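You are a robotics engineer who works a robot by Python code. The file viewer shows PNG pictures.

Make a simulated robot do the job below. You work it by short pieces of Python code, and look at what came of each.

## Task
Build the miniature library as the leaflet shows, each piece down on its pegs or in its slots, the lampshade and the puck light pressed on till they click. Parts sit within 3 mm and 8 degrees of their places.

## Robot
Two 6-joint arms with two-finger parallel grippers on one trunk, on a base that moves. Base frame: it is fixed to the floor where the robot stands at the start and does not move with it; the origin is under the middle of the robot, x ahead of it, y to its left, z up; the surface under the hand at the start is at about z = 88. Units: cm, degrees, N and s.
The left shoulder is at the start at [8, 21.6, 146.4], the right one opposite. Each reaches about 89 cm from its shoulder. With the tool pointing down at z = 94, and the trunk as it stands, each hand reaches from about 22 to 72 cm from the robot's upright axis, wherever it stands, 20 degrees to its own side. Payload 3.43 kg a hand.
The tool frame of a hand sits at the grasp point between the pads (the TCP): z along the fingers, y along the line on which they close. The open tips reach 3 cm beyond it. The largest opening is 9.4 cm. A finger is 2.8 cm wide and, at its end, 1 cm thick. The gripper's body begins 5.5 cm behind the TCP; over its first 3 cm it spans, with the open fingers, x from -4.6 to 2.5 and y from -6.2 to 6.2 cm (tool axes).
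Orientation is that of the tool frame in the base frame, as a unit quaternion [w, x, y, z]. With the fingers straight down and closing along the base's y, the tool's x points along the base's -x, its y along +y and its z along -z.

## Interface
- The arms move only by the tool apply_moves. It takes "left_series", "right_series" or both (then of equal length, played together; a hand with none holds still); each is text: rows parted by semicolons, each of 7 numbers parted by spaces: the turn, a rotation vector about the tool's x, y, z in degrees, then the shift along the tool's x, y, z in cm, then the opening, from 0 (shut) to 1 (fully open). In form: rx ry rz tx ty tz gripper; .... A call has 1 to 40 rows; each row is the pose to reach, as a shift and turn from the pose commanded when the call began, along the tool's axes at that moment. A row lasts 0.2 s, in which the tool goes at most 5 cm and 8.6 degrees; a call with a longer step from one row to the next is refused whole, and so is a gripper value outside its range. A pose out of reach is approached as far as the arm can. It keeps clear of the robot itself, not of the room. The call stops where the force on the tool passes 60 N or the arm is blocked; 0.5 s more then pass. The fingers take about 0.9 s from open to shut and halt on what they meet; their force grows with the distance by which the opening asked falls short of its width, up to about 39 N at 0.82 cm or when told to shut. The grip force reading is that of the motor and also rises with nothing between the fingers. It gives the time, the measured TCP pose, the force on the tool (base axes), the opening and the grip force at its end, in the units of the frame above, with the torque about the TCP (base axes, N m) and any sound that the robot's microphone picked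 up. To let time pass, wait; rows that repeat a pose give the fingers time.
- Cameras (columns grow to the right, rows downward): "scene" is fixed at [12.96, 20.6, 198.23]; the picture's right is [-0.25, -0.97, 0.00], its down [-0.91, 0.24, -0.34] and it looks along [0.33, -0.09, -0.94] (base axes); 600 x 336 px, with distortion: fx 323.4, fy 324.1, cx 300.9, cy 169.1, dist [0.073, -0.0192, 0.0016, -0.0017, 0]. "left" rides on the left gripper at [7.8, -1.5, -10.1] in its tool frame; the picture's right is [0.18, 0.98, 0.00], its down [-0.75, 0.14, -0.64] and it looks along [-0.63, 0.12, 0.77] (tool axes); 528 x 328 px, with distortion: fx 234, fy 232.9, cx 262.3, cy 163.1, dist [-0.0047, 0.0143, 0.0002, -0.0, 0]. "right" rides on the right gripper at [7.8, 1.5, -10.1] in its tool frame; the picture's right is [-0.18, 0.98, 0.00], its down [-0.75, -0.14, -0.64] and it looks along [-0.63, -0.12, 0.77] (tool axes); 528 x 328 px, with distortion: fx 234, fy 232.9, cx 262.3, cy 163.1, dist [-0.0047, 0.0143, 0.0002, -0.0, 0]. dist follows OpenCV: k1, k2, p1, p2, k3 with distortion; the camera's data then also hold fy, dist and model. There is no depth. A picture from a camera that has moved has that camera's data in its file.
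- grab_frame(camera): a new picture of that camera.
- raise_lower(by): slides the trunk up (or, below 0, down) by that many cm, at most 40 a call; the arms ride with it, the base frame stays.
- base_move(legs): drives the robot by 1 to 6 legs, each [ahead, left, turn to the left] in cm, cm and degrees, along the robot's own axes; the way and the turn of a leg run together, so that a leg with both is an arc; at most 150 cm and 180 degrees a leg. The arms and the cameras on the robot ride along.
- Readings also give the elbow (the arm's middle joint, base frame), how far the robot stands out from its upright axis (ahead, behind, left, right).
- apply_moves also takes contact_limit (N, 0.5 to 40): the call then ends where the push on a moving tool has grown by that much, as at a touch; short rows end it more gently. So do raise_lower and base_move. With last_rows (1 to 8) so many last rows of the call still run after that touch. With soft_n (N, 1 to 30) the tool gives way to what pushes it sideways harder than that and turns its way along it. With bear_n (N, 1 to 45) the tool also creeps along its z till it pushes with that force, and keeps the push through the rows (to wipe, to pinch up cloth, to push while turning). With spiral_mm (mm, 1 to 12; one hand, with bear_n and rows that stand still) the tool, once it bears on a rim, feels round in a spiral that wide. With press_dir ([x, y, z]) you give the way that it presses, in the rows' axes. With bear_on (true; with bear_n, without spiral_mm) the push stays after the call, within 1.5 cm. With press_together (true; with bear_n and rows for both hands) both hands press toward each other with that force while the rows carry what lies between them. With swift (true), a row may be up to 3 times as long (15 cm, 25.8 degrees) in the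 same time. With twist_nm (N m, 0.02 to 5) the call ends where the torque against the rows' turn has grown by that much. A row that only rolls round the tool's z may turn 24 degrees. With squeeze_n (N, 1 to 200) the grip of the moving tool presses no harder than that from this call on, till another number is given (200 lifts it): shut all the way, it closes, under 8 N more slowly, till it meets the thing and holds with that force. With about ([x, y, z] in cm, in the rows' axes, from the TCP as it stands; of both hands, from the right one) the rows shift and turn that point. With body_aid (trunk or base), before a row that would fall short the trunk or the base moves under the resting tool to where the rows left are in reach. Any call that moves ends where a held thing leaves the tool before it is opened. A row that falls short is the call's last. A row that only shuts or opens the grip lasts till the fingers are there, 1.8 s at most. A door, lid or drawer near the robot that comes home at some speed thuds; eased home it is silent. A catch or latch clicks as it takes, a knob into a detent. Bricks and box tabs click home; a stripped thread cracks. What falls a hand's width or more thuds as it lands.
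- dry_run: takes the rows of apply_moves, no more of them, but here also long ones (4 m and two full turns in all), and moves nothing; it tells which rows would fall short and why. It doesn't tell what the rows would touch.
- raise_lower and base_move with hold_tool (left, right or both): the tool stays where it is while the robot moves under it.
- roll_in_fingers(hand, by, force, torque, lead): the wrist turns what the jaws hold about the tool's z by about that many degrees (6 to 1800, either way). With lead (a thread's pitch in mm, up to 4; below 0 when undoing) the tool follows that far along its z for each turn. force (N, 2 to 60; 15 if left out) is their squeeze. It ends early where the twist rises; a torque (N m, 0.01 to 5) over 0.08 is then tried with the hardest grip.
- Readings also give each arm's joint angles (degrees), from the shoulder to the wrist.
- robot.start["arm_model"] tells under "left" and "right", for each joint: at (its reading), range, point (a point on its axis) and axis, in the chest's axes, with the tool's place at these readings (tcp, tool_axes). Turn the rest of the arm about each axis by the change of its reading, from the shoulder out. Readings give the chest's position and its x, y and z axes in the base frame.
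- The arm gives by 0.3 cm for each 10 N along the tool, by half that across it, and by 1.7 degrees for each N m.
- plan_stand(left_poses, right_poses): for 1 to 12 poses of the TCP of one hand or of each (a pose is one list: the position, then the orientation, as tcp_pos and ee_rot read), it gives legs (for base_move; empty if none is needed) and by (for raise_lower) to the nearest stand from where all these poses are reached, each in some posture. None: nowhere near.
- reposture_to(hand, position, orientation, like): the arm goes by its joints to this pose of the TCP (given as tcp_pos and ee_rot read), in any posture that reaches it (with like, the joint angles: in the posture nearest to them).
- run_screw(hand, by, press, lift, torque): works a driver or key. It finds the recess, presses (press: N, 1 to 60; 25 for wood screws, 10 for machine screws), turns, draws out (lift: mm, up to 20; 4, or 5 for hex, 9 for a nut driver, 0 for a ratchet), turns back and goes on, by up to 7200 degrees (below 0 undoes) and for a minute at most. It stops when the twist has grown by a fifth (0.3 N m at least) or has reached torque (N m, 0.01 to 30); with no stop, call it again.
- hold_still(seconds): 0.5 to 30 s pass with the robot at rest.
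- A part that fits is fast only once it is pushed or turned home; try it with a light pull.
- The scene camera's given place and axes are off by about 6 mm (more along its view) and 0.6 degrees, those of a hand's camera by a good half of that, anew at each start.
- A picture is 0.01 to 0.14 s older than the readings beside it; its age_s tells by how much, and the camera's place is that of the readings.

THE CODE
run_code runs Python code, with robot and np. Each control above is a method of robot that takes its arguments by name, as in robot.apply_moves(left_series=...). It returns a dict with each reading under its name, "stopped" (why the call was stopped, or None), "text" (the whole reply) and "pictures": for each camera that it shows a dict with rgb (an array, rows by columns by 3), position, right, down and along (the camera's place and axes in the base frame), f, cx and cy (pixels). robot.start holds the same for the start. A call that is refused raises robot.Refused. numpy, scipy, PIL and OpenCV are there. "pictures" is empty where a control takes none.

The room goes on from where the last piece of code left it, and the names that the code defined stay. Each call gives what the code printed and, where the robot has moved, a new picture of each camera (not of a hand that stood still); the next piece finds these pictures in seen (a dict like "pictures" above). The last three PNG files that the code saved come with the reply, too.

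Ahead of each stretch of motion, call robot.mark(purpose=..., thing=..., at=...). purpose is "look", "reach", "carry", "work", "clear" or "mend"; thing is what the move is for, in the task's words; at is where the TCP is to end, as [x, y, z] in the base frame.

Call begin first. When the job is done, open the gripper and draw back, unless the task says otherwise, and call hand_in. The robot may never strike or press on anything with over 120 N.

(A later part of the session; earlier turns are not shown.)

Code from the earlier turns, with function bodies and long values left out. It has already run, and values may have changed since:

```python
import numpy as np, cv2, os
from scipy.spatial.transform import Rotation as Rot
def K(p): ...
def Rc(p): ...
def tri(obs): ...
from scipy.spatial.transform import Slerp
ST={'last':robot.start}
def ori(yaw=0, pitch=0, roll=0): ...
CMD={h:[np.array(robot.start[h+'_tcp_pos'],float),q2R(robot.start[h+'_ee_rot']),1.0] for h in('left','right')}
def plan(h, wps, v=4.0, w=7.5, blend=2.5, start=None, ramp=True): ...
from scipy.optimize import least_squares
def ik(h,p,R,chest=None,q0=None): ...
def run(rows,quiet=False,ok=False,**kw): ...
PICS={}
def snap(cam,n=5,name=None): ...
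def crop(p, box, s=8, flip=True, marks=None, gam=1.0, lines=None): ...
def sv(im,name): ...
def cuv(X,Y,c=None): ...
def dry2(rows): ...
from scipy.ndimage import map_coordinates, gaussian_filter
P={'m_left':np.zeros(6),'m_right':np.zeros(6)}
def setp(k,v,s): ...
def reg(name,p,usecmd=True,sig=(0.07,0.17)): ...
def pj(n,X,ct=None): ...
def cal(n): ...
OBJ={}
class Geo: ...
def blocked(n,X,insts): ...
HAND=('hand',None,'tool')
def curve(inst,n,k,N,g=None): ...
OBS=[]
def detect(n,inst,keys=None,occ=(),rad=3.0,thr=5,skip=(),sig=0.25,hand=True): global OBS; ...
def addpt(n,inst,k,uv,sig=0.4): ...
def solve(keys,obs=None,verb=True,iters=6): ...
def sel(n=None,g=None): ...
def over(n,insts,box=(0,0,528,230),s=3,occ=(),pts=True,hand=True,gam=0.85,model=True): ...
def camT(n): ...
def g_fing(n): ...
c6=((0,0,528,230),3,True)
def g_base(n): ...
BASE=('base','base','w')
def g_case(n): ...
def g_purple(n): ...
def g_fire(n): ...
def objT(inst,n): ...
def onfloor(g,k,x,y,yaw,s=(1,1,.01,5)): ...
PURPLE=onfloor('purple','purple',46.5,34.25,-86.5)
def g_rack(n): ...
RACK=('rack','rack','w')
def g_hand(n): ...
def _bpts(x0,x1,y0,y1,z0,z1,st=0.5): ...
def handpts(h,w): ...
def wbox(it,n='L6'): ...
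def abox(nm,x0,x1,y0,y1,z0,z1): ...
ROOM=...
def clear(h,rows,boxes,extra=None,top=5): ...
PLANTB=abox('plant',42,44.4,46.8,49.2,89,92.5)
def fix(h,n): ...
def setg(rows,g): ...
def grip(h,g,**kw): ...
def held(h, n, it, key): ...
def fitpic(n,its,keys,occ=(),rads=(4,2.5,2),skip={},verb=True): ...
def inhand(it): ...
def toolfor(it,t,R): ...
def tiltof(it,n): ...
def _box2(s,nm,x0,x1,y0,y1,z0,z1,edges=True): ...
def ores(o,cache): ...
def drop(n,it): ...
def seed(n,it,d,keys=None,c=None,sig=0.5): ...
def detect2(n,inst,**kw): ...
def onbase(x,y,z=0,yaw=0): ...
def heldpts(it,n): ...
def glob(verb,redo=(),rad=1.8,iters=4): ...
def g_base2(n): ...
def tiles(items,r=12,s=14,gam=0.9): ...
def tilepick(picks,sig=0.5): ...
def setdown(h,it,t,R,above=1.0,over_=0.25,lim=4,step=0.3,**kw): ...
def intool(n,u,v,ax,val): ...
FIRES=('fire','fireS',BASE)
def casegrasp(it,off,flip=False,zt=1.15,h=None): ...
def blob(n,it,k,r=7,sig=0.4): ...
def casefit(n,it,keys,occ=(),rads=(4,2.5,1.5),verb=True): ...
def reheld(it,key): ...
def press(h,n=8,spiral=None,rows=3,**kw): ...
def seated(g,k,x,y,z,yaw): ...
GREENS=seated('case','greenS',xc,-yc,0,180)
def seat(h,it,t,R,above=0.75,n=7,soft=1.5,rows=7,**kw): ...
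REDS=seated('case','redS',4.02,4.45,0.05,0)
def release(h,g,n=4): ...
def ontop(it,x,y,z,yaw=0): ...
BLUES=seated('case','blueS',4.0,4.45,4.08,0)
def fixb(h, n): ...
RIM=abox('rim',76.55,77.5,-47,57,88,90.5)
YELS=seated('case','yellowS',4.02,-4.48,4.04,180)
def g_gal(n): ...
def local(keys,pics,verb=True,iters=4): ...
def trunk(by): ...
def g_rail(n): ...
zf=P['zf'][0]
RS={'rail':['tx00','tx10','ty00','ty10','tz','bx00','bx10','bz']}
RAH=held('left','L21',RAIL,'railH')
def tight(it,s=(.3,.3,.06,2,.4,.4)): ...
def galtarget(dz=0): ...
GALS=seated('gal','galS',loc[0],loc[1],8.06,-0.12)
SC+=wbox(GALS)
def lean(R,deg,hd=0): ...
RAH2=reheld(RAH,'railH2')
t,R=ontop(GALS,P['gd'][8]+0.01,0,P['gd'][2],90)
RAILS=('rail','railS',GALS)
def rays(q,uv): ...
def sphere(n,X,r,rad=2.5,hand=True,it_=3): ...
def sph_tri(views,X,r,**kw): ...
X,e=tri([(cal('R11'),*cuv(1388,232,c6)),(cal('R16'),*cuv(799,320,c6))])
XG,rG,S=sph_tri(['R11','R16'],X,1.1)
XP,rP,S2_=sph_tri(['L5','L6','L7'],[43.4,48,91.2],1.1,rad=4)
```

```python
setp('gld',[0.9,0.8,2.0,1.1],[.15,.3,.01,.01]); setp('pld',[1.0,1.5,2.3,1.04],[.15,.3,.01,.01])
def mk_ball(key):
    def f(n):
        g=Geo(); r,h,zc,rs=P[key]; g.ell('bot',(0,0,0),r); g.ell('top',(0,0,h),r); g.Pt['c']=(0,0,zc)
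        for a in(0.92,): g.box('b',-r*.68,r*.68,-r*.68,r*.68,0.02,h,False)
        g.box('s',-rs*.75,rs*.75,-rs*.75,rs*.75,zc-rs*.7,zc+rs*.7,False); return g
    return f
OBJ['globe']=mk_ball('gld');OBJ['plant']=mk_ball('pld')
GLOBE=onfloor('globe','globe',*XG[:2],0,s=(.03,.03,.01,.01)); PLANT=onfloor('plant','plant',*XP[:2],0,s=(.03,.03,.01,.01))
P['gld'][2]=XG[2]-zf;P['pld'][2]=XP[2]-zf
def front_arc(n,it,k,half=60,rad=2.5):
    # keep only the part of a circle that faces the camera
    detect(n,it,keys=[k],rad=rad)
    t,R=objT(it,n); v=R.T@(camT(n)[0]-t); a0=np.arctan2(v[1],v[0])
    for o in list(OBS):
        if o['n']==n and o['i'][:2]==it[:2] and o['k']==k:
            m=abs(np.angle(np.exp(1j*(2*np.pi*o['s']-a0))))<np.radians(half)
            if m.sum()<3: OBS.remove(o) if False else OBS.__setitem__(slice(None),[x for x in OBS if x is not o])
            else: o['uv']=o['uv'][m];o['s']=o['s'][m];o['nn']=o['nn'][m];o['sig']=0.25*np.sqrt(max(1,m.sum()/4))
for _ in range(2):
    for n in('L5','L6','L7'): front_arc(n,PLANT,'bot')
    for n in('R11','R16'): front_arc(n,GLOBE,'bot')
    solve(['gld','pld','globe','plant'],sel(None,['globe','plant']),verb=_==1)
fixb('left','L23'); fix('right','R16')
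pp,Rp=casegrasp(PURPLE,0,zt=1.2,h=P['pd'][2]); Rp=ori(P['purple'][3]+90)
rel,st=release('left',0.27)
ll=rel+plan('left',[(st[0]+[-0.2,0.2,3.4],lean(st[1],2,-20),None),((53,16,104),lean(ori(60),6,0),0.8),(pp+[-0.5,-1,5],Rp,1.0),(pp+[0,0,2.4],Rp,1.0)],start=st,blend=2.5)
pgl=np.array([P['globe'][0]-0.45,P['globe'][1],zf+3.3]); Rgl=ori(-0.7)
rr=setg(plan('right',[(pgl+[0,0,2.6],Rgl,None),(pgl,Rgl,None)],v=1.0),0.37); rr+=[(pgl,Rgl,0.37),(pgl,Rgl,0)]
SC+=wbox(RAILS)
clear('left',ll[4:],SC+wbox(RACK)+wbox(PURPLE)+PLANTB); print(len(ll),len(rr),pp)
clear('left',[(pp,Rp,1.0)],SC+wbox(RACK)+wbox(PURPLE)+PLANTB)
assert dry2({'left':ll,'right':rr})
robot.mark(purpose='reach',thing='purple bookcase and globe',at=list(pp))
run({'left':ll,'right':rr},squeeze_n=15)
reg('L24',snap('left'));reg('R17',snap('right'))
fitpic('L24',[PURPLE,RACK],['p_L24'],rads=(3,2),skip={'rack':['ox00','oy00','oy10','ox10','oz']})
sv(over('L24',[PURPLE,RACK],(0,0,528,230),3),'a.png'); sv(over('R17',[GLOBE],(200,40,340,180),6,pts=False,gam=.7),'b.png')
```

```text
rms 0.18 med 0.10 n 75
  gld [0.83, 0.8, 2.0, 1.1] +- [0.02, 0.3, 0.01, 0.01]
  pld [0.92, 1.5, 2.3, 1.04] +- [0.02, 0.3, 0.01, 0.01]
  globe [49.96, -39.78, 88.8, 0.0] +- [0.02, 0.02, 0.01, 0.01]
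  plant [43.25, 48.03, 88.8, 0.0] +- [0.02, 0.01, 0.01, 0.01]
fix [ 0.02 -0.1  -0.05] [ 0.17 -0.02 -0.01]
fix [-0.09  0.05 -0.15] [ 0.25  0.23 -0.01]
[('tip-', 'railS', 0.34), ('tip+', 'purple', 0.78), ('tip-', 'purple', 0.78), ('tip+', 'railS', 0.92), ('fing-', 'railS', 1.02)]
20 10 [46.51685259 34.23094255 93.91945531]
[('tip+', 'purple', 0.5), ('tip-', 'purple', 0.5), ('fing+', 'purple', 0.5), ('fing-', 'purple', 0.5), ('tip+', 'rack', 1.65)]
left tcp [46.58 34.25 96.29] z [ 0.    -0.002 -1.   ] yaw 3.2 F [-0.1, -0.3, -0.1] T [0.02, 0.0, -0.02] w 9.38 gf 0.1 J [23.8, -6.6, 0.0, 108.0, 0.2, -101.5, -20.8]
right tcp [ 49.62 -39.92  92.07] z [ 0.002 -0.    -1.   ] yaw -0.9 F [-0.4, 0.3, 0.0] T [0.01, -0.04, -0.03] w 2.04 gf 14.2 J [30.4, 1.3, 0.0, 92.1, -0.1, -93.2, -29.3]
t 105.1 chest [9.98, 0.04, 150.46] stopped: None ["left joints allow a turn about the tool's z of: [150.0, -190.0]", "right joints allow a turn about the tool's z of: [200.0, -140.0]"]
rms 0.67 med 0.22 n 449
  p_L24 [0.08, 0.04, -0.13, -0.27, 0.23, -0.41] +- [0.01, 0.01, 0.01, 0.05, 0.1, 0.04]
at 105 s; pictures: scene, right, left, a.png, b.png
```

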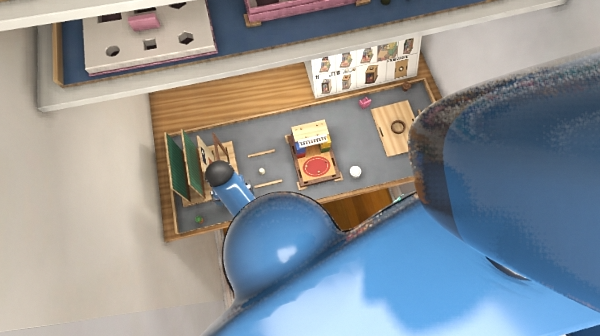

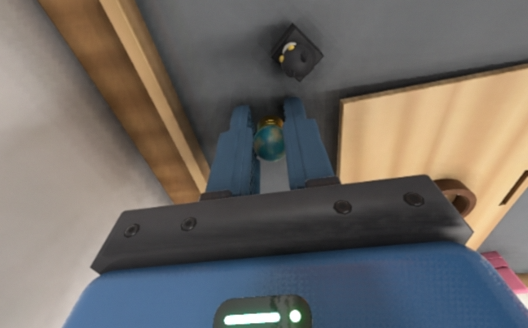

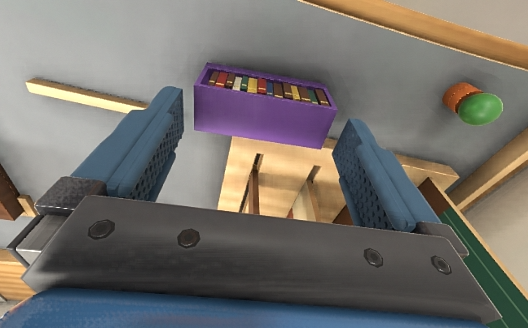

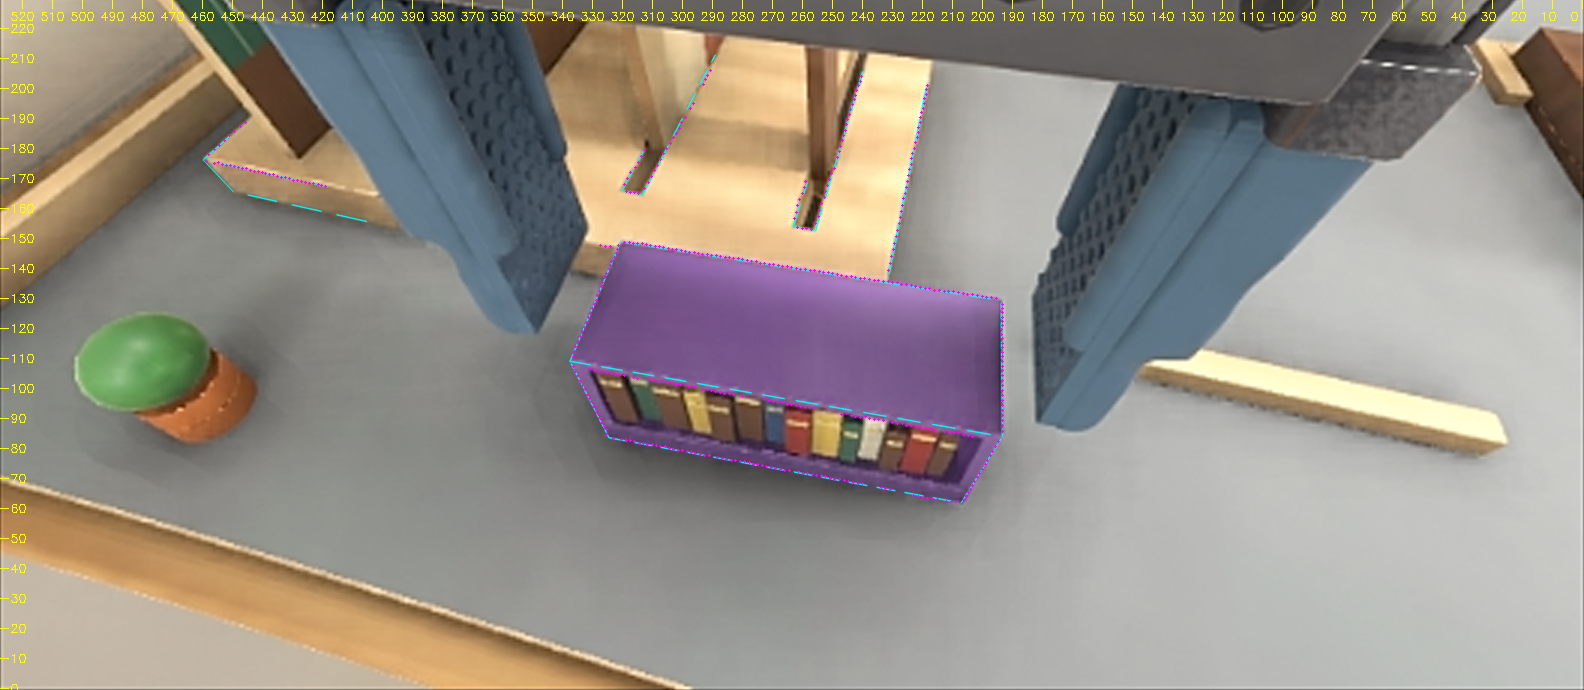

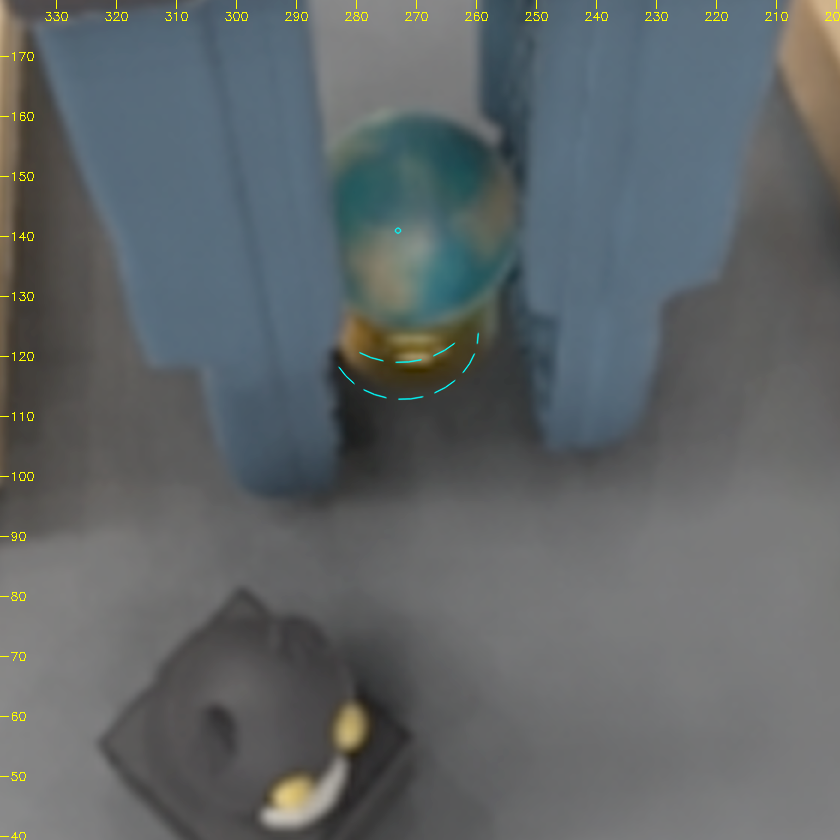

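```python
fitpic('L24',[PURPLE,RACK],['p_L24'],rads=(1.5,),skip={'rack':['ox00','oy00','oy10','ox10','oz'],'purple':['bx01']}); OBS[:]=[o for o in OBS if not(o['n']=='L24' and o['k']=='bx01')]; solve(['p_L24'],sel(['L24']))
fix('left','L24')
ll=plan('left',[(pp,Rp,1.0)],v=1.2)+[(pp,Rp,0)]
robot.mark(purpose='reach',thing='purple bookcase',at=list(pp))
run({'left':ll},squeeze_n=20)
assert 8.1<ST['last']['left_gripper_width']<8.6
reg('L25',snap('left'))
fitpic('L25',[RACK],['p_L25'],occ=[PURPLE],rads=(3,2),skip={'rack':['oy10','ox10','oz']},verb=False)
PH=held('left','L25',PURPLE,'purpH'); tight(PH,(.3,.3,.08,2,.5,.5)); fitpic('L25',[PH],['purpH'],rads=(3,2,1.5),skip={'purple':['bx01']}); print(tiltof(PH,'L25'))
sv(over('L25',[PH,RACK],(140,40,400,220),5),'a.png')
fix('left','L25')
ph,Rh=toolfor(PH,*ontop(GALS,1.33,0,P['gd'][2]+1.2,-90)); p0=CMD['left'][0]
ll=plan('left',[(p0+[-0.3,-0.7,5.5],None,None),((50,23,104.5),lean(ori(2),6),None),(ph+[-0.3,9,0.9],lean(Rh,2),None),(ph+[0,1.5,0.6],Rh,None),(ph,Rh,None)],blend=3)
clear('left',ll[1:],SC+wbox(RACK),heldpts(PH,'L25')); print(len(ll),ph); dry2({'left':ll})
```

```text
rms 0.67 med 0.22 n 448
  p_L24 [0.08, 0.04, -0.13, -0.27, 0.22, -0.41] +- [0.01, 0.01, 0.01, 0.05, 0.1, 0.04]
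rms 0.24 med 0.13 n 378
  p_L24 [0.05, 0.04, -0.14, -0.28, -0.02, -0.43] +- [0.01, 0.01, 0.01, 0.05, 0.1, 0.04]
fix [ 0.08  0.1  -0.22] [-0.38 -0.02 -0.51]
left tcp [46.58 34.3  93.98] z [-0.     0.006 -1.   ] yaw 3.7 F [-0.9, -0.2, 1.4] T [-0.01, 0.0, -0.04] w 8.31 gf 18.7 J [23.3, -7.0, 0.0, 104.6, -0.3, -97.5, -19.9]
t 107.1 chest [9.97, 0.04, 150.46] stopped: None ["left joints allow a turn about the tool's z of: [150.0, -190.0]"]
rms 0.21 med 0.13 n 392
  purpH [0.0, -0.01, -5.22, -0.06, 0.01, -0.28] +- [0.01, 0.01, 0.02, 0.21, 0.24, 0.24]
(array([46.54, 34.16, 88.74]), 'yaw -86.7', 'lean(x,y)', array([-0. ,  0.3]))
fix [ 0.03 -0.07  0.05] [0.12 0.02 0.08]
[('held', 'railS', 0.99), ('held', 'galS', 1.09), ('held', 'blueS', 1.72), ('held', 'yellowS', 1.73), ('box', 'rack', 1.77)]
13 [ 62.81828469   4.79012307 105.54769444]
at 107 s; pictures: scene, left, a.png
```

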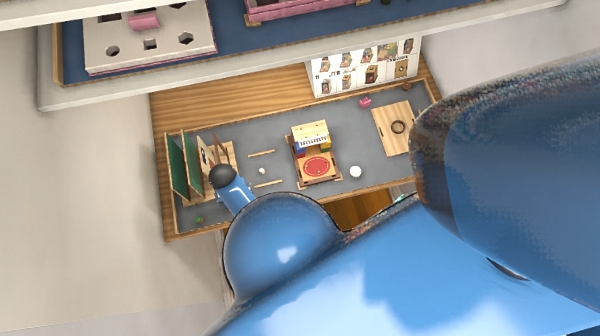

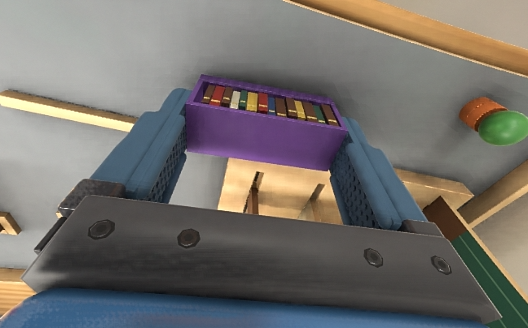

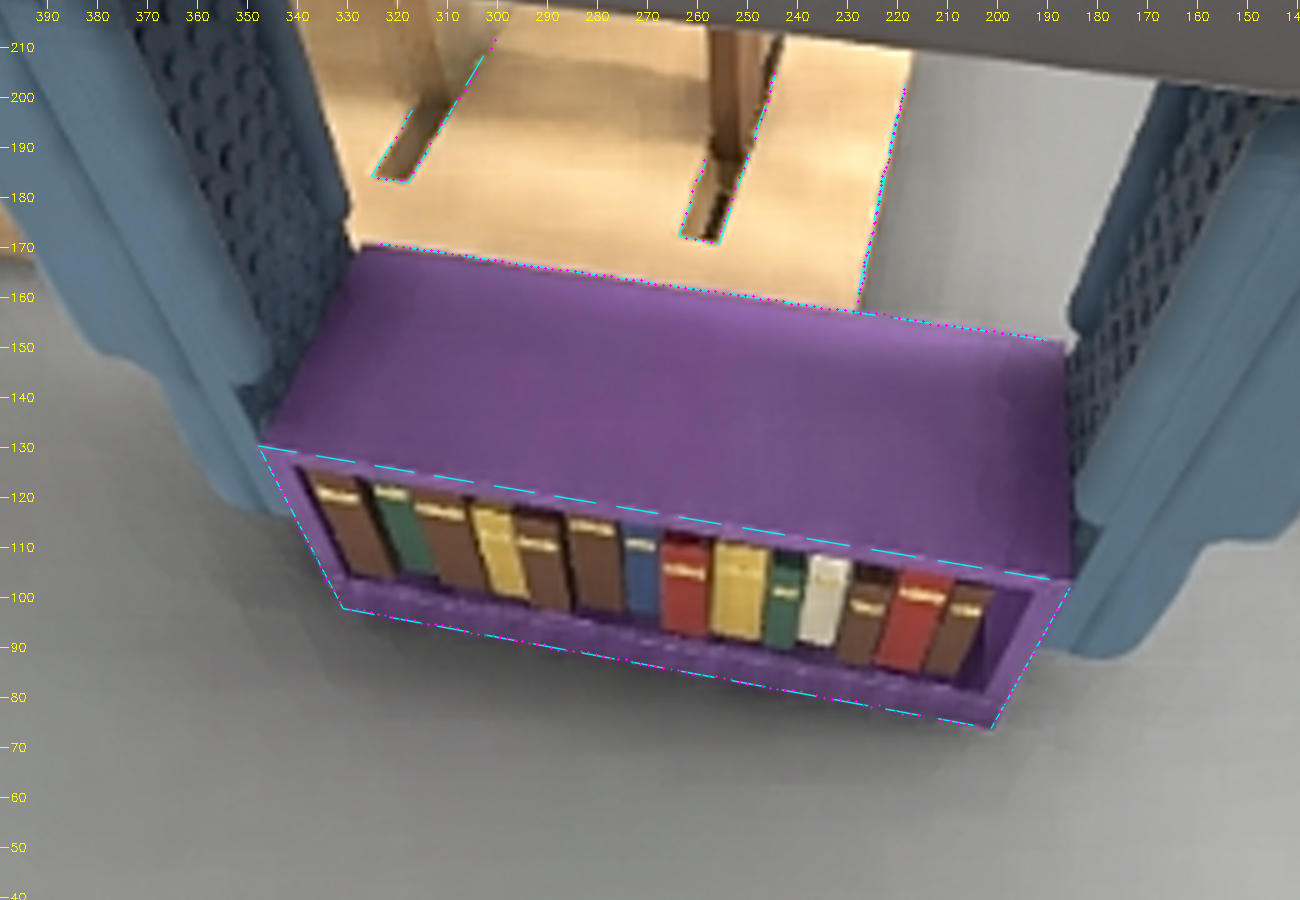

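```python
robot.mark(purpose='carry',thing='purple bookcase',at=list(ph))
run({'left':ll})
reg('L26',snap('left'))
ALLS=[BASE,GALS,RAILS,YELS,BLUES,REDS,GREENS,FIRES]
fitpic('L26',[BLUES,YELS,GALS,BASE],['p_L26'],occ=[PH,RAILS,REDS,GREENS],rads=(3,2),verb=False)
blob('L26',BLUES,'p-');blob('L26',YELS,'p+'); fitpic('L26',[BLUES,YELS,GALS,BASE],['p_L26'],occ=[PH,RAILS,REDS,GREENS],rads=(1.5,))
fitpic('L26',[RAILS],['railS'],occ=[PH],rads=(1.5,),skip={'rail':['tx00','tx10','ty00','ty10','tz']})
PH2=reheld(PH,'purpH2'); tight(PH2,(.2,.2,.05,1,.5,.5)); fitpic('L26',[PH2],['purpH2'],occ=[RAILS],rads=(2,1.5),skip={'purple':['bx01']}); print(tiltof(PH2,'L26'),ontop(GALS,1.33,0,P['gd'][2])[0])
sv(over('L26',[PH2]+ALLS,(130,0,410,200),6,gam=1.1),'a.png')
```

```text
left tcp [ 63.03   4.89 105.59] z [-0.002  0.008 -1.   ] yaw -0.2 F [-0.3, -0.1, -0.7] T [0.0, 0.04, -0.01] w 8.31 gf 17.8 J [-20.8, 22.5, 0.0, 88.3, -0.4, -111.0, 20.1]
t 110.2 chest [10.0, 0.08, 150.46] stopped: None ["left joints allow a turn about the tool's z of: [190.0, -150.0]"]
rms 0.22 med 0.14 n 216
  p_L26 [-0.04, -0.07, 0.01, -0.05, 0.14, -0.23] +- [0.02, 0.02, 0.02, 0.16, 0.15, 0.09]
rms 0.22 med 0.14 n 216
  railS [-2.15, 0.0, 0.66, 90.0] +- [0.1, 0.1, 0.15, 1.0]
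rms 0.21 med 0.11 n 422
  purpH2 [0.02, -0.02, -5.2, -0.11, -0.52, -0.54] +- [0.01, 0.01, 0.02, 0.2, 0.29, 0.26]
(array([ 62.89,   4.79, 100.33]), 'yaw -90.8', 'lean(x,y)', array([0.8, 0.3])) [62.80987909  4.81135991 99.1234214 ]
at 110 s; pictures: scene, left, a.png
```

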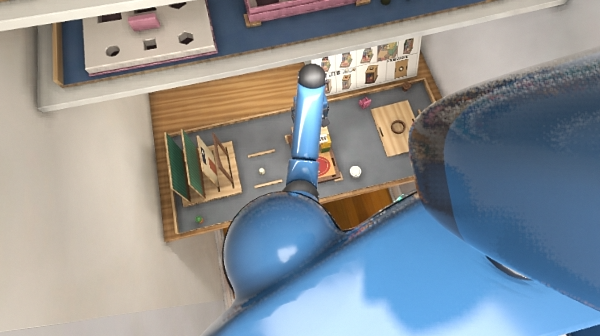

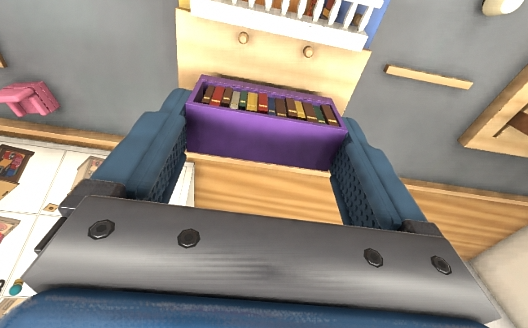

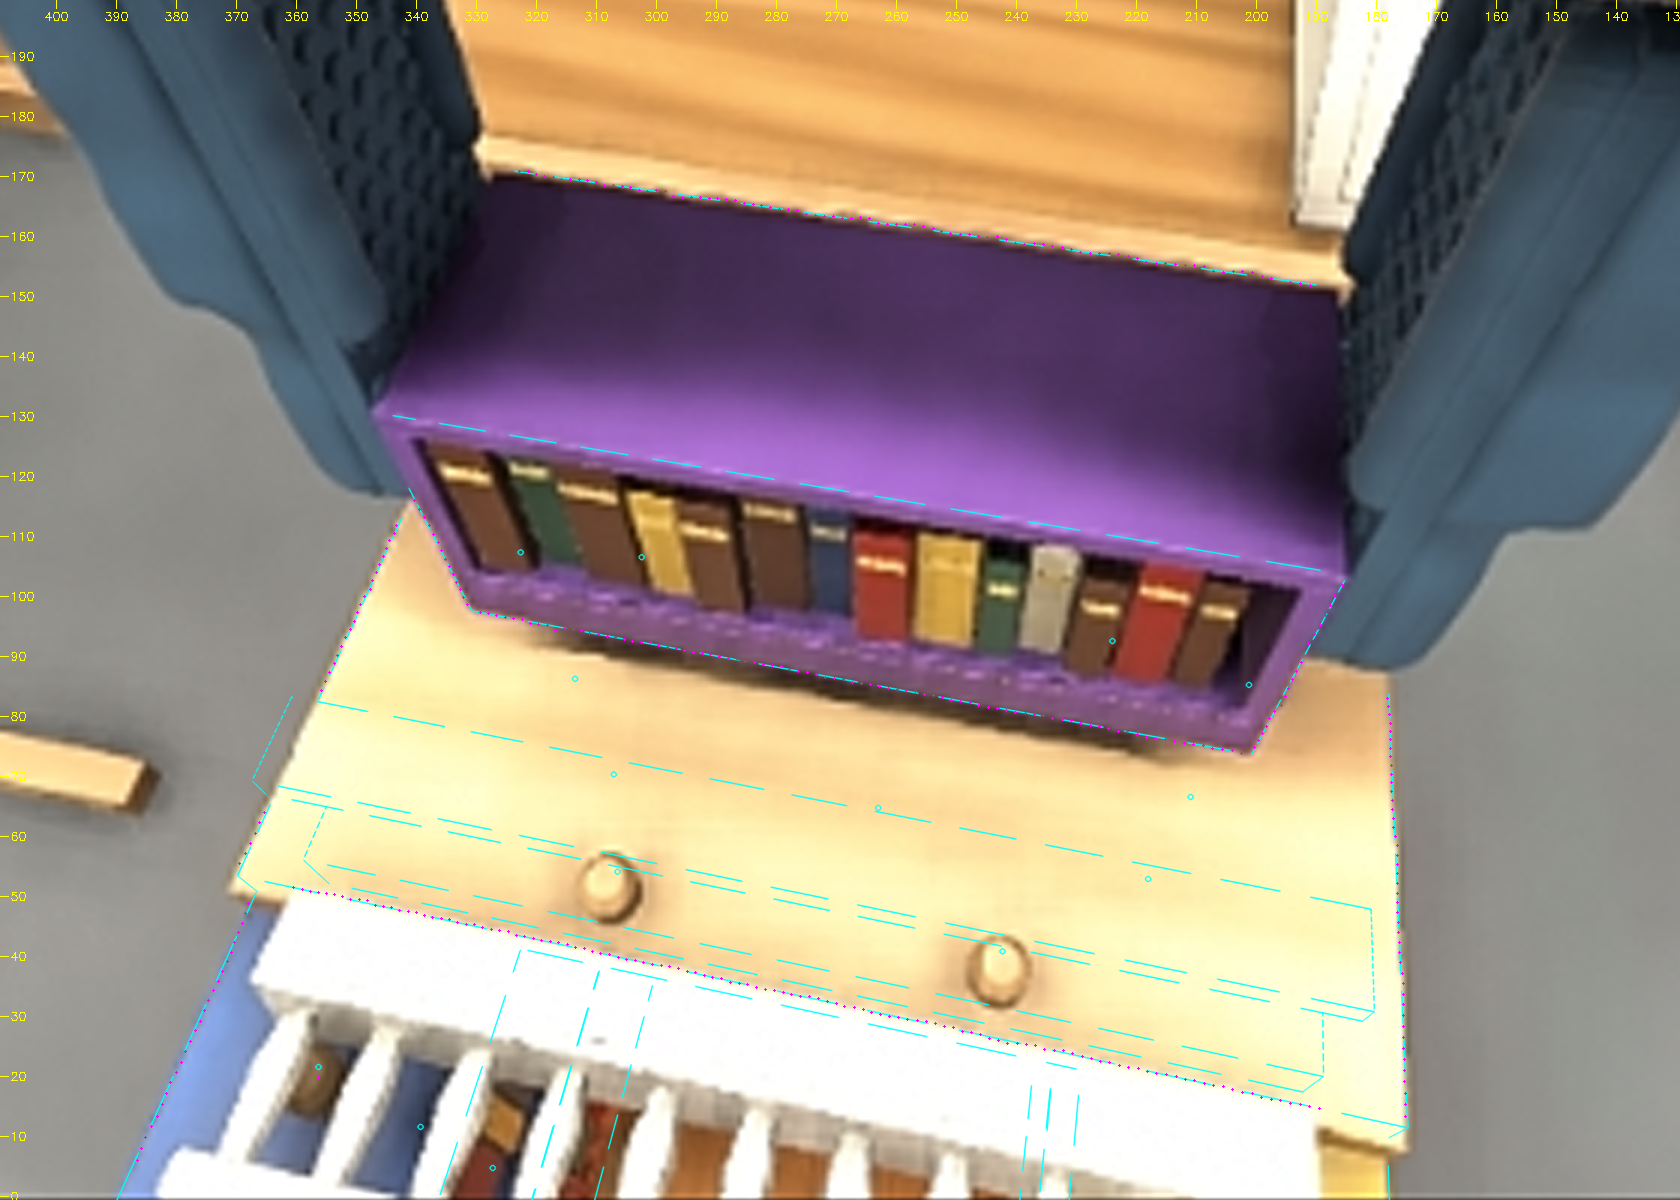

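```python
c=((130,0,410,200),6,True)
drop('L26',RAILS);drop('L26',BASE)
OBS[:]=[o for o in OBS if not(o['n']=='L26' and (o['k'] in('by01','by00','p-','p+') and o['i'][1]=='galS' or o.get('pt')))]
addpt('L26',GALS,'r+',cuv(611,888,c),0.3);addpt('L26',GALS,'r-',cuv(999,972,c),0.3); addpt('L26',GALS,'b011',cuv(230,889,c),0.8);addpt('L26',GALS,'b001',cuv(1407,1148,c),0.8)
solve(['p_L26'],sel(['L26'],['galS','blueS','yellowS']))
tight(PH2,(.2,.2,.05,1,.3,.3)); fitpic('L26',[PH2],['purpH2'],rads=(1.5,),skip={'purple':['bx01']})
t,R=ontop(GALS,1.32,0,P['gd'][2],-90); print(tiltof(PH2,'L26'),t)
fix('left','L26')
robot.mark(purpose='carry',thing='purple bookcase',at=list(toolfor(PH2,t,R)[0]))
r=seat('left',PH2,t,R,above=0.75,n=6,rows=8)
reg('L27',snap('left'),usecmd=False)
sv(over('L27',[PH2,GALS],(130,0,410,200),5,gam=1.1,pts=False),'a.png')
```

```text
rms 0.24 med 0.18 n 105
  p_L26 [0.12, -0.08, 0.02, -0.02, 0.07, -0.2] +- [0.02, 0.02, 0.02, 0.14, 0.15, 0.11]
rms 0.22 med 0.14 n 319
  purpH2 [0.02, -0.02, -5.21, -0.09, -0.37, -0.46] +- [0.01, 0.01, 0.02, 0.19, 0.2, 0.2]
(array([ 63.07,   4.79, 100.34]), 'yaw -90.7', 'lean(x,y)', array([0.5, 0.2])) [62.79988003  4.81149739 99.1234214 ]
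fix [ 0.28 -0.01 -0.  ] [0.   0.15 0.06]
left tcp [ 62.75   4.88 104.58] z [ 0.004  0.006 -1.   ] yaw -0.3 F [-0.7, 1.5, 8.1] T [-0.02, 0.15, -0.02] w 8.31 gf 18.3 J [-20.8, 21.3, 0.0, 87.9, -0.4, -109.1, 20.1]
t 112.6 chest [9.87, 0.14, 150.44] stopped: None ["left joints allow a turn about the tool's z of: [190.0, -150.0]"]
height over seat 0.25 xy [-0.03  0.09]
at 113 s; pictures: scene, left, a.png
```

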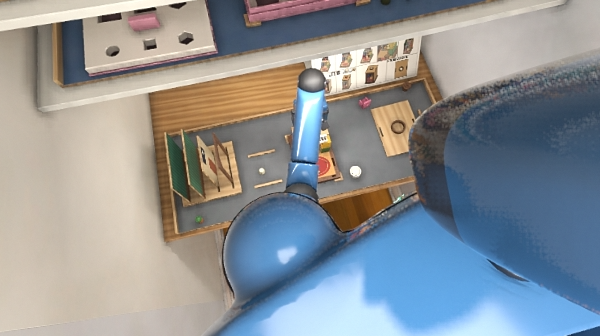

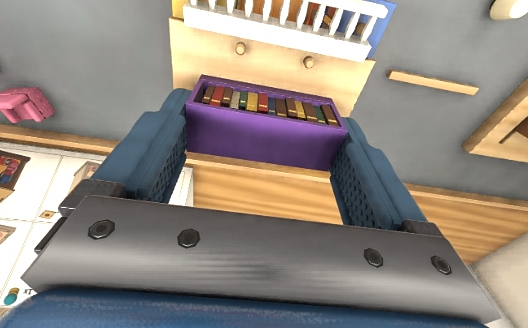

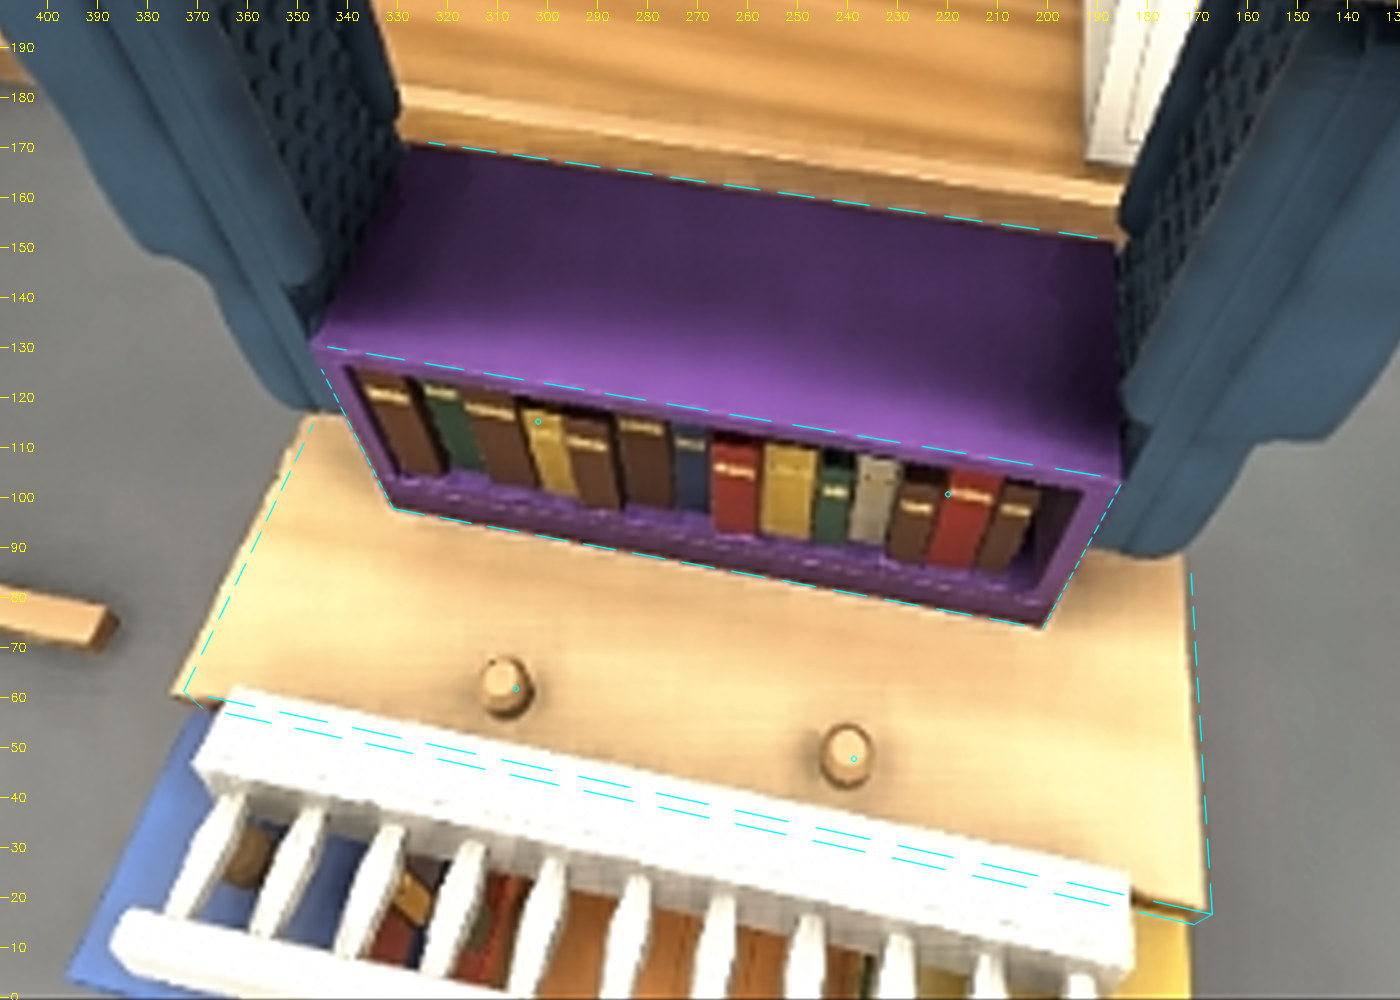

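```python
c=((130,0,410,200),5,True)
addpt('L27',GALS,'r+',cuv(507,687,c),0.3);addpt('L27',GALS,'r-',cuv(847,756,c),0.3); addpt('L27',GALS,'b011',cuv(172,694,c),0.8);addpt('L27',GALS,'b001',cuv(1206,911,c),0.8)
solve(['p_L27'],sel(['L27']),verb=False)
fitpic('L27',[GALS,BLUES,YELS],['p_L27'],occ=[PH2],rads=(2,1.5),skip={'gal':['by0','bz'],'case':['bx0','by','bz'] })
PH3=reheld(PH2,'purpH3'); tight(PH3,(.2,.2,.05,1,.5,.5)); fitpic('L27',[PH3],['purpH3'],rads=(1.5,),skip={'purple':['bx01']}); print(tiltof(PH3,'L27'),t)
# fallen railing: local z points to -x (base), local x along +y
class Fr: pass
def g_raill(n):
    g=g_rail(n); M=np.array([[0,0,-1.],[1,0,0],[0,-1,0]]); h=Geo(); h.Cn={k:tuple(M@v) for k,v in g.Cn.items()}; h.L={k:tuple(tuple(M@np.array(x)) for x in v) for k,v in g.L.items()}
    h.B=[(np.minimum(M@a,M@b),np.maximum(M@a,M@b)) for a,b in g.B]; return h
OBJ['raill']=g_raill; ML=np.array([[0,0,-1.],[1,0,0],[0,-1,0]])
setp('railL',[2.6,0,8.65,0,0,8],[.5,.5,.3,3,2,15]); RAILL=('raill','railL',BASE)
sv(np.vstack([over('L27',[RAILL],(170,0,400,70),8,gam=1.6),over('L26',[RAILL],(170,0,400,60),8,gam=1.6)]),'a.png')
```

```text
rms 0.34 med 0.27 n 117
  p_L27 [0.02, -0.11, -0.05, -0.03, 0.11, -0.43] +- [0.02, 0.02, 0.01, 0.14, 0.15, 0.11]
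rms 0.23 med 0.11 n 328
  purpH3 [0.01, -0.02, -5.23, -0.13, -0.29, -0.42] +- [0.01, 0.01, 0.02, 0.2, 0.25, 0.24]
(array([62.76,  4.83, 99.24]), 'yaw -91.0', 'lean(x,y)', array([0.1, 0.2])) [62.79988003  4.81149739 99.1234214 ]
at 113 s; pictures: a.png
```

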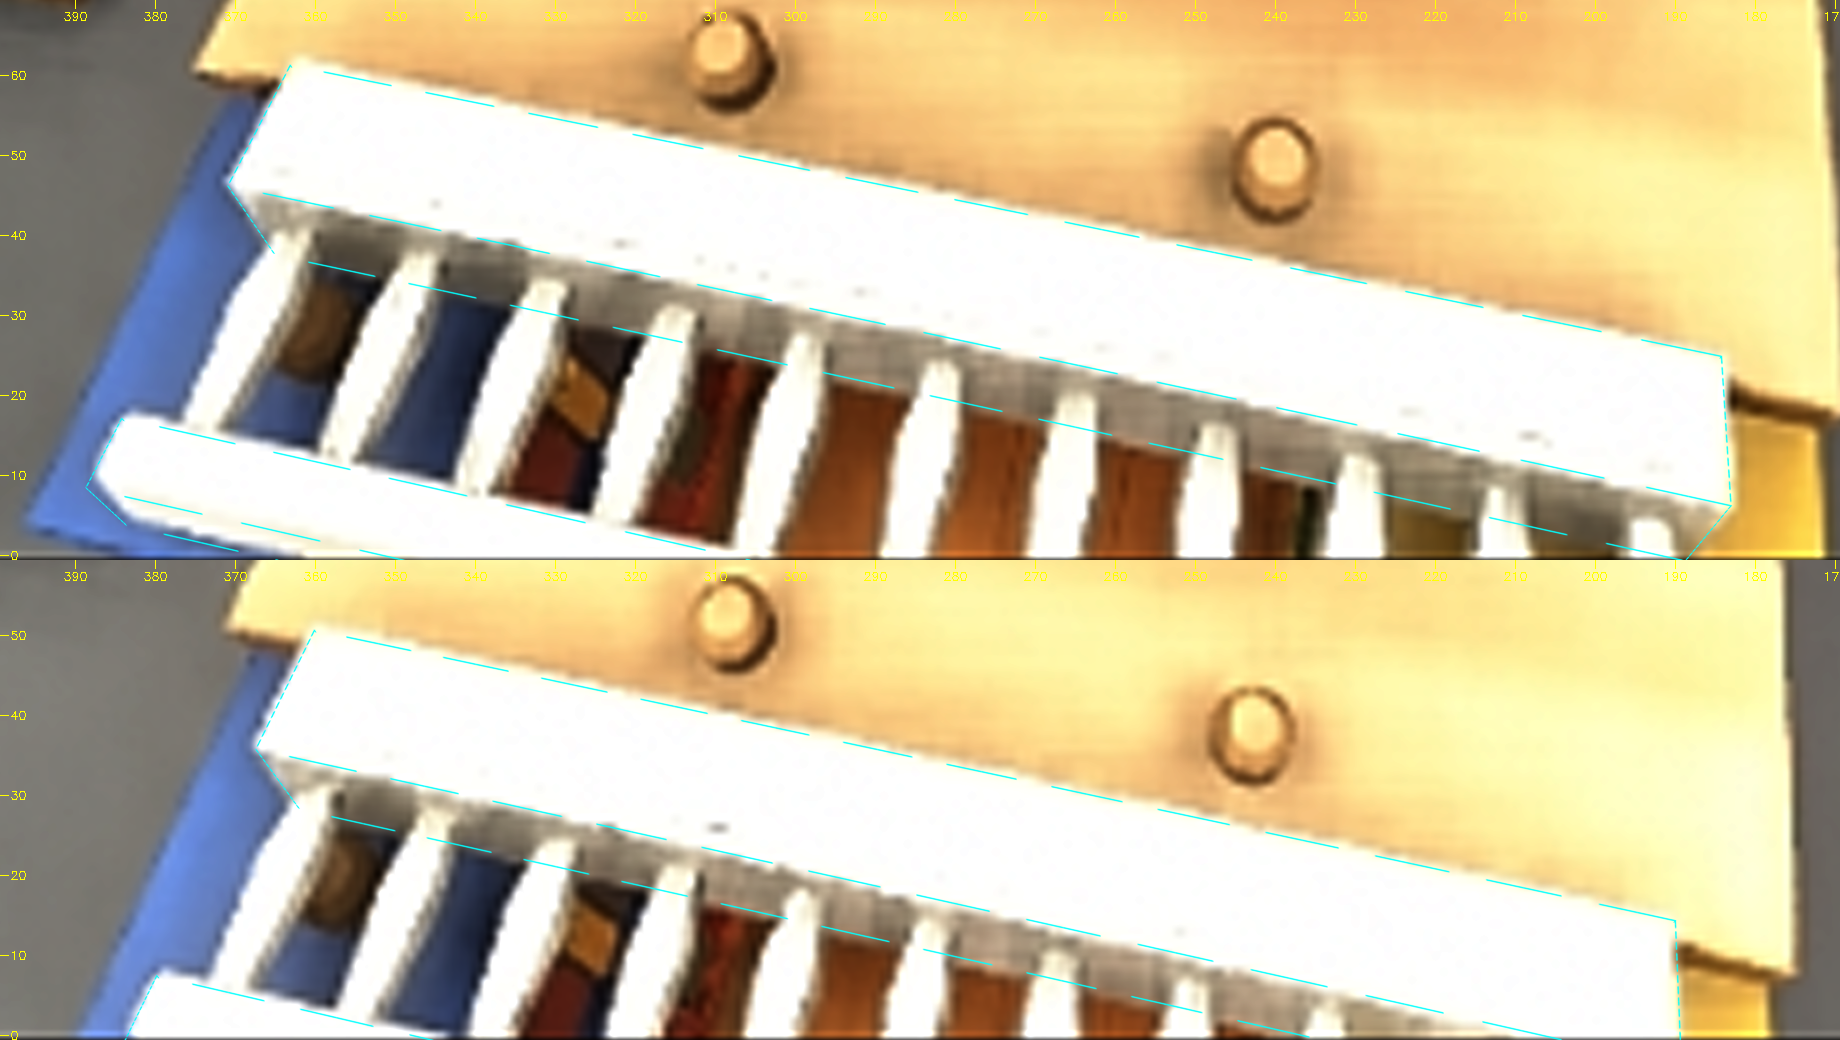

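```python
PURS=('purple','purpS',GALS); setp('purpS',[1.31,0,P['gd'][2],-90],[.1,.1,.15,1])
cA=((170,0,400,70),8,True);cB=((170,0,400,60),8,True)
for k,v in dict(b100=(296,57),b101=(227,183),b000=(1722,357),b001=(1732,510),t100=(122,412),t101=(93,475)).items(): addpt('L27',RAILL,k,cuv(*v,cA),0.5)
for k,v in dict(b100=(314,626-560),b101=(254,745-560),b000=(1677,920-560),t100=(158,970-560)).items(): addpt('L26',RAILL,k,cuv(*v,cB),0.5)
solve(['railL'],sel(None,['railL']))
for n in('L26','L27'): detect(n,RAILL,rad=1.3,keys=['bx00','bx11','bz10','bz00','tx00','by11','by01'])
solve(['railL'],sel(None,['railL']))
tl,Rl=objT(RAILL,None); Rl=Rl@ML; print(tl,Rl.round(3))
def railgrasp(sgn,depth=1.25):
    z=-Rl[:,2]; y=sgn*Rl[:,1]; M=np.array([np.cross(y,z),y,z]).T; return tl+Rl@[0,0,2.6-depth+3.0],Rot.from_matrix(M)
for sgn in(1,-1):
    p_,R_=railgrasp(sgn); q0=ST['last']['left_joint angles']
    print(sgn,p_.round(2),R_.apply([1,0,0]).round(2),ik('left',p_,R_,q0=[-40,0,0,80,-50,-50,0]),ik('left',p_-4*R_.apply([0,0,1]),R_,q0=[-40,0,0,80,-50,-50,0]))
```

```text
rms 0.32 med 0.18 n 20
  railL [2.62, 0.01, 8.7, -0.4, -0.57, 6.48] +- [0.02, 0.02, 0.06, 0.33, 1.41, 1.57]
rms 0.23 med 0.13 n 342
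  railL [2.6, -0.01, 8.68, -0.02, 0.38, 9.81] +- [0.01, 0.01, 0.02, 0.18, 0.72, 0.5]
[58.56386095  4.87769776 99.20060528] [[ 0.012 -0.17  -0.985]
 [ 1.     0.009  0.011]
 [ 0.007 -0.985  0.17 ]]
1 [54.28  4.93 99.94] [-0.01 -1.   -0.01] (array([-46., -17.,   0.,  93.,  90.,  44.,  10.]), 0.0, array([ 13.,  27., 115.])) (array([-53., -21.,   0.,  97.,  92.,  52.,   9.]), 0.0, array([ 12.,  29., 115.]))
-1 [54.28  4.93 99.94] [0.01 1.   0.01] (array([-46., -17.,   0.,  93., -90., -44.,  10.]), 0.0, array([ 13.,  27., 115.])) (array([-53., -21.,   0.,  97., -88., -52.,   9.]), 0.0, array([ 12.,  29., 115.]))
at 113 s; pictures: none, as the robot has not moved
```

```python
fixb('left','L27')
SC=ROOM+RIM+wbox(BASE)+wbox(FIRES)+wbox(GREENS)+wbox(REDS)+wbox(BLUES)+wbox(YELS)+wbox(GALS)+wbox(PURS)
p_,R_=railgrasp(-1); zt=R_.apply([0,0,1]); pre=p_-3.6*zt
p0,R0_,_=CMD['left']; st=[p0,R0_,1.0]
mid=Slerp([0,1],Rot.concatenate([R0_,R_]))
ll=plan('left',[(p0+[-3.2,0,1.0],lean(R0_,3),1.0),((53,5,105),mid(0.35),0.6),(pre+[-0.3,0,1.5],mid(0.88),0.28),(pre,R_,0.28)],start=st,blend=2)
clear('left',ll,SC+wbox(RAILL)+abox('puck',43,48.5,-11,-5,88,92),top=7); print(len(ll))
clear('left',[(p_,R_,0.28)],SC+abox('puck',43,48.5,-11,-5,88,92))
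print([ik('left',r[0],r[1],q0=[-30,10,0,90,-40,-70,0])[0].tolist() for r in ll[::5]])
dry2({'left':ll+[(p_,R_,0.28)]})
```

```text
fix [ 0.01 -0.06 -0.11] [ 0.    0.09 -0.46]
[('tip-', 'purpS', 0.49), ('tip+', 'purpS', 0.5), ('fing-', 'purpS', 0.55), ('fing+', 'purpS', 0.59), ('tip-', 'railL', 1.2), ('tip+', 'railL', 2.26), ('tip-', 'galS', 2.39)]
18
[('tip-', 'blueS', 1.53), ('tip-', 'yellowS', 1.54), ('fing-', 'blueS', 1.6), ('fing-', 'yellowS', 1.6), ('tip-', 'galS', 1.64)]
[[-21.0, 19.0, 0.0, 91.0, -1.0, -109.0, 20.0], [-37.0, 3.0, 0.0, 110.0, -25.0, -103.0, 7.0], [-50.0, -10.0, 0.0, 110.0, -49.0, -81.0, 0.0], [-54.0, -20.0, 0.0, 100.0, -80.0, -56.0, 6.0]]
at 113 s; pictures: scene
```

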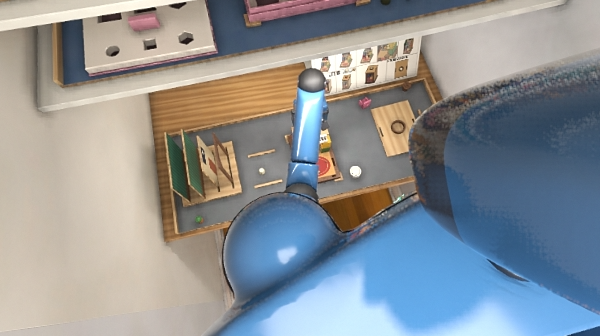

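```python
robot.mark(purpose='clear',thing='purple bookcase',at=list(p0))
r=grip('left',1.0); assert r['left_gripper_width']>9.2
robot.mark(purpose='mend',thing='fallen railing',at=list(pre))
run({'left':ll})
reg('L28',snap('left'))
ALLS=[BASE,GALS,PURS,RAILL,YELS,BLUES,REDS,GREENS,FIRES]
sv(over('L28',ALLS,(0,0,528,230),3,pts=False),'a.png')
```

```text
left tcp [ 62.78   4.86 104.56] z [ 0.008  0.006 -1.   ] yaw -0.3 F [-0.7, 0.2, -0.3] T [0.01, 0.0, 0.0] w 9.42 gf 0.0 J [-20.9, 21.3, 0.0, 88.1, -0.5, -109.1, 20.1]
t 114.0 chest [10.0, -0.08, 150.34] stopped: None ["left joints allow a turn about the tool's z of: [190.0, -150.0]"]
left tcp [ 50.7    4.94 100.35] z [ 0.986 -0.004 -0.168] yaw -93.2 F [-0.4, 0.4, -0.3] T [0.01, 0.0, 0.0] w 2.66 gf 0.1 J [-53.1, -20.2, 0.0, 96.3, -88.5, -51.7, 9.7]
t 118.4 chest [9.98, -0.06, 150.34] stopped: None ["left joints allow a turn about the tool's z of: [180.0, -160.0]"]
at 118 s; pictures: scene, left, a.png
```

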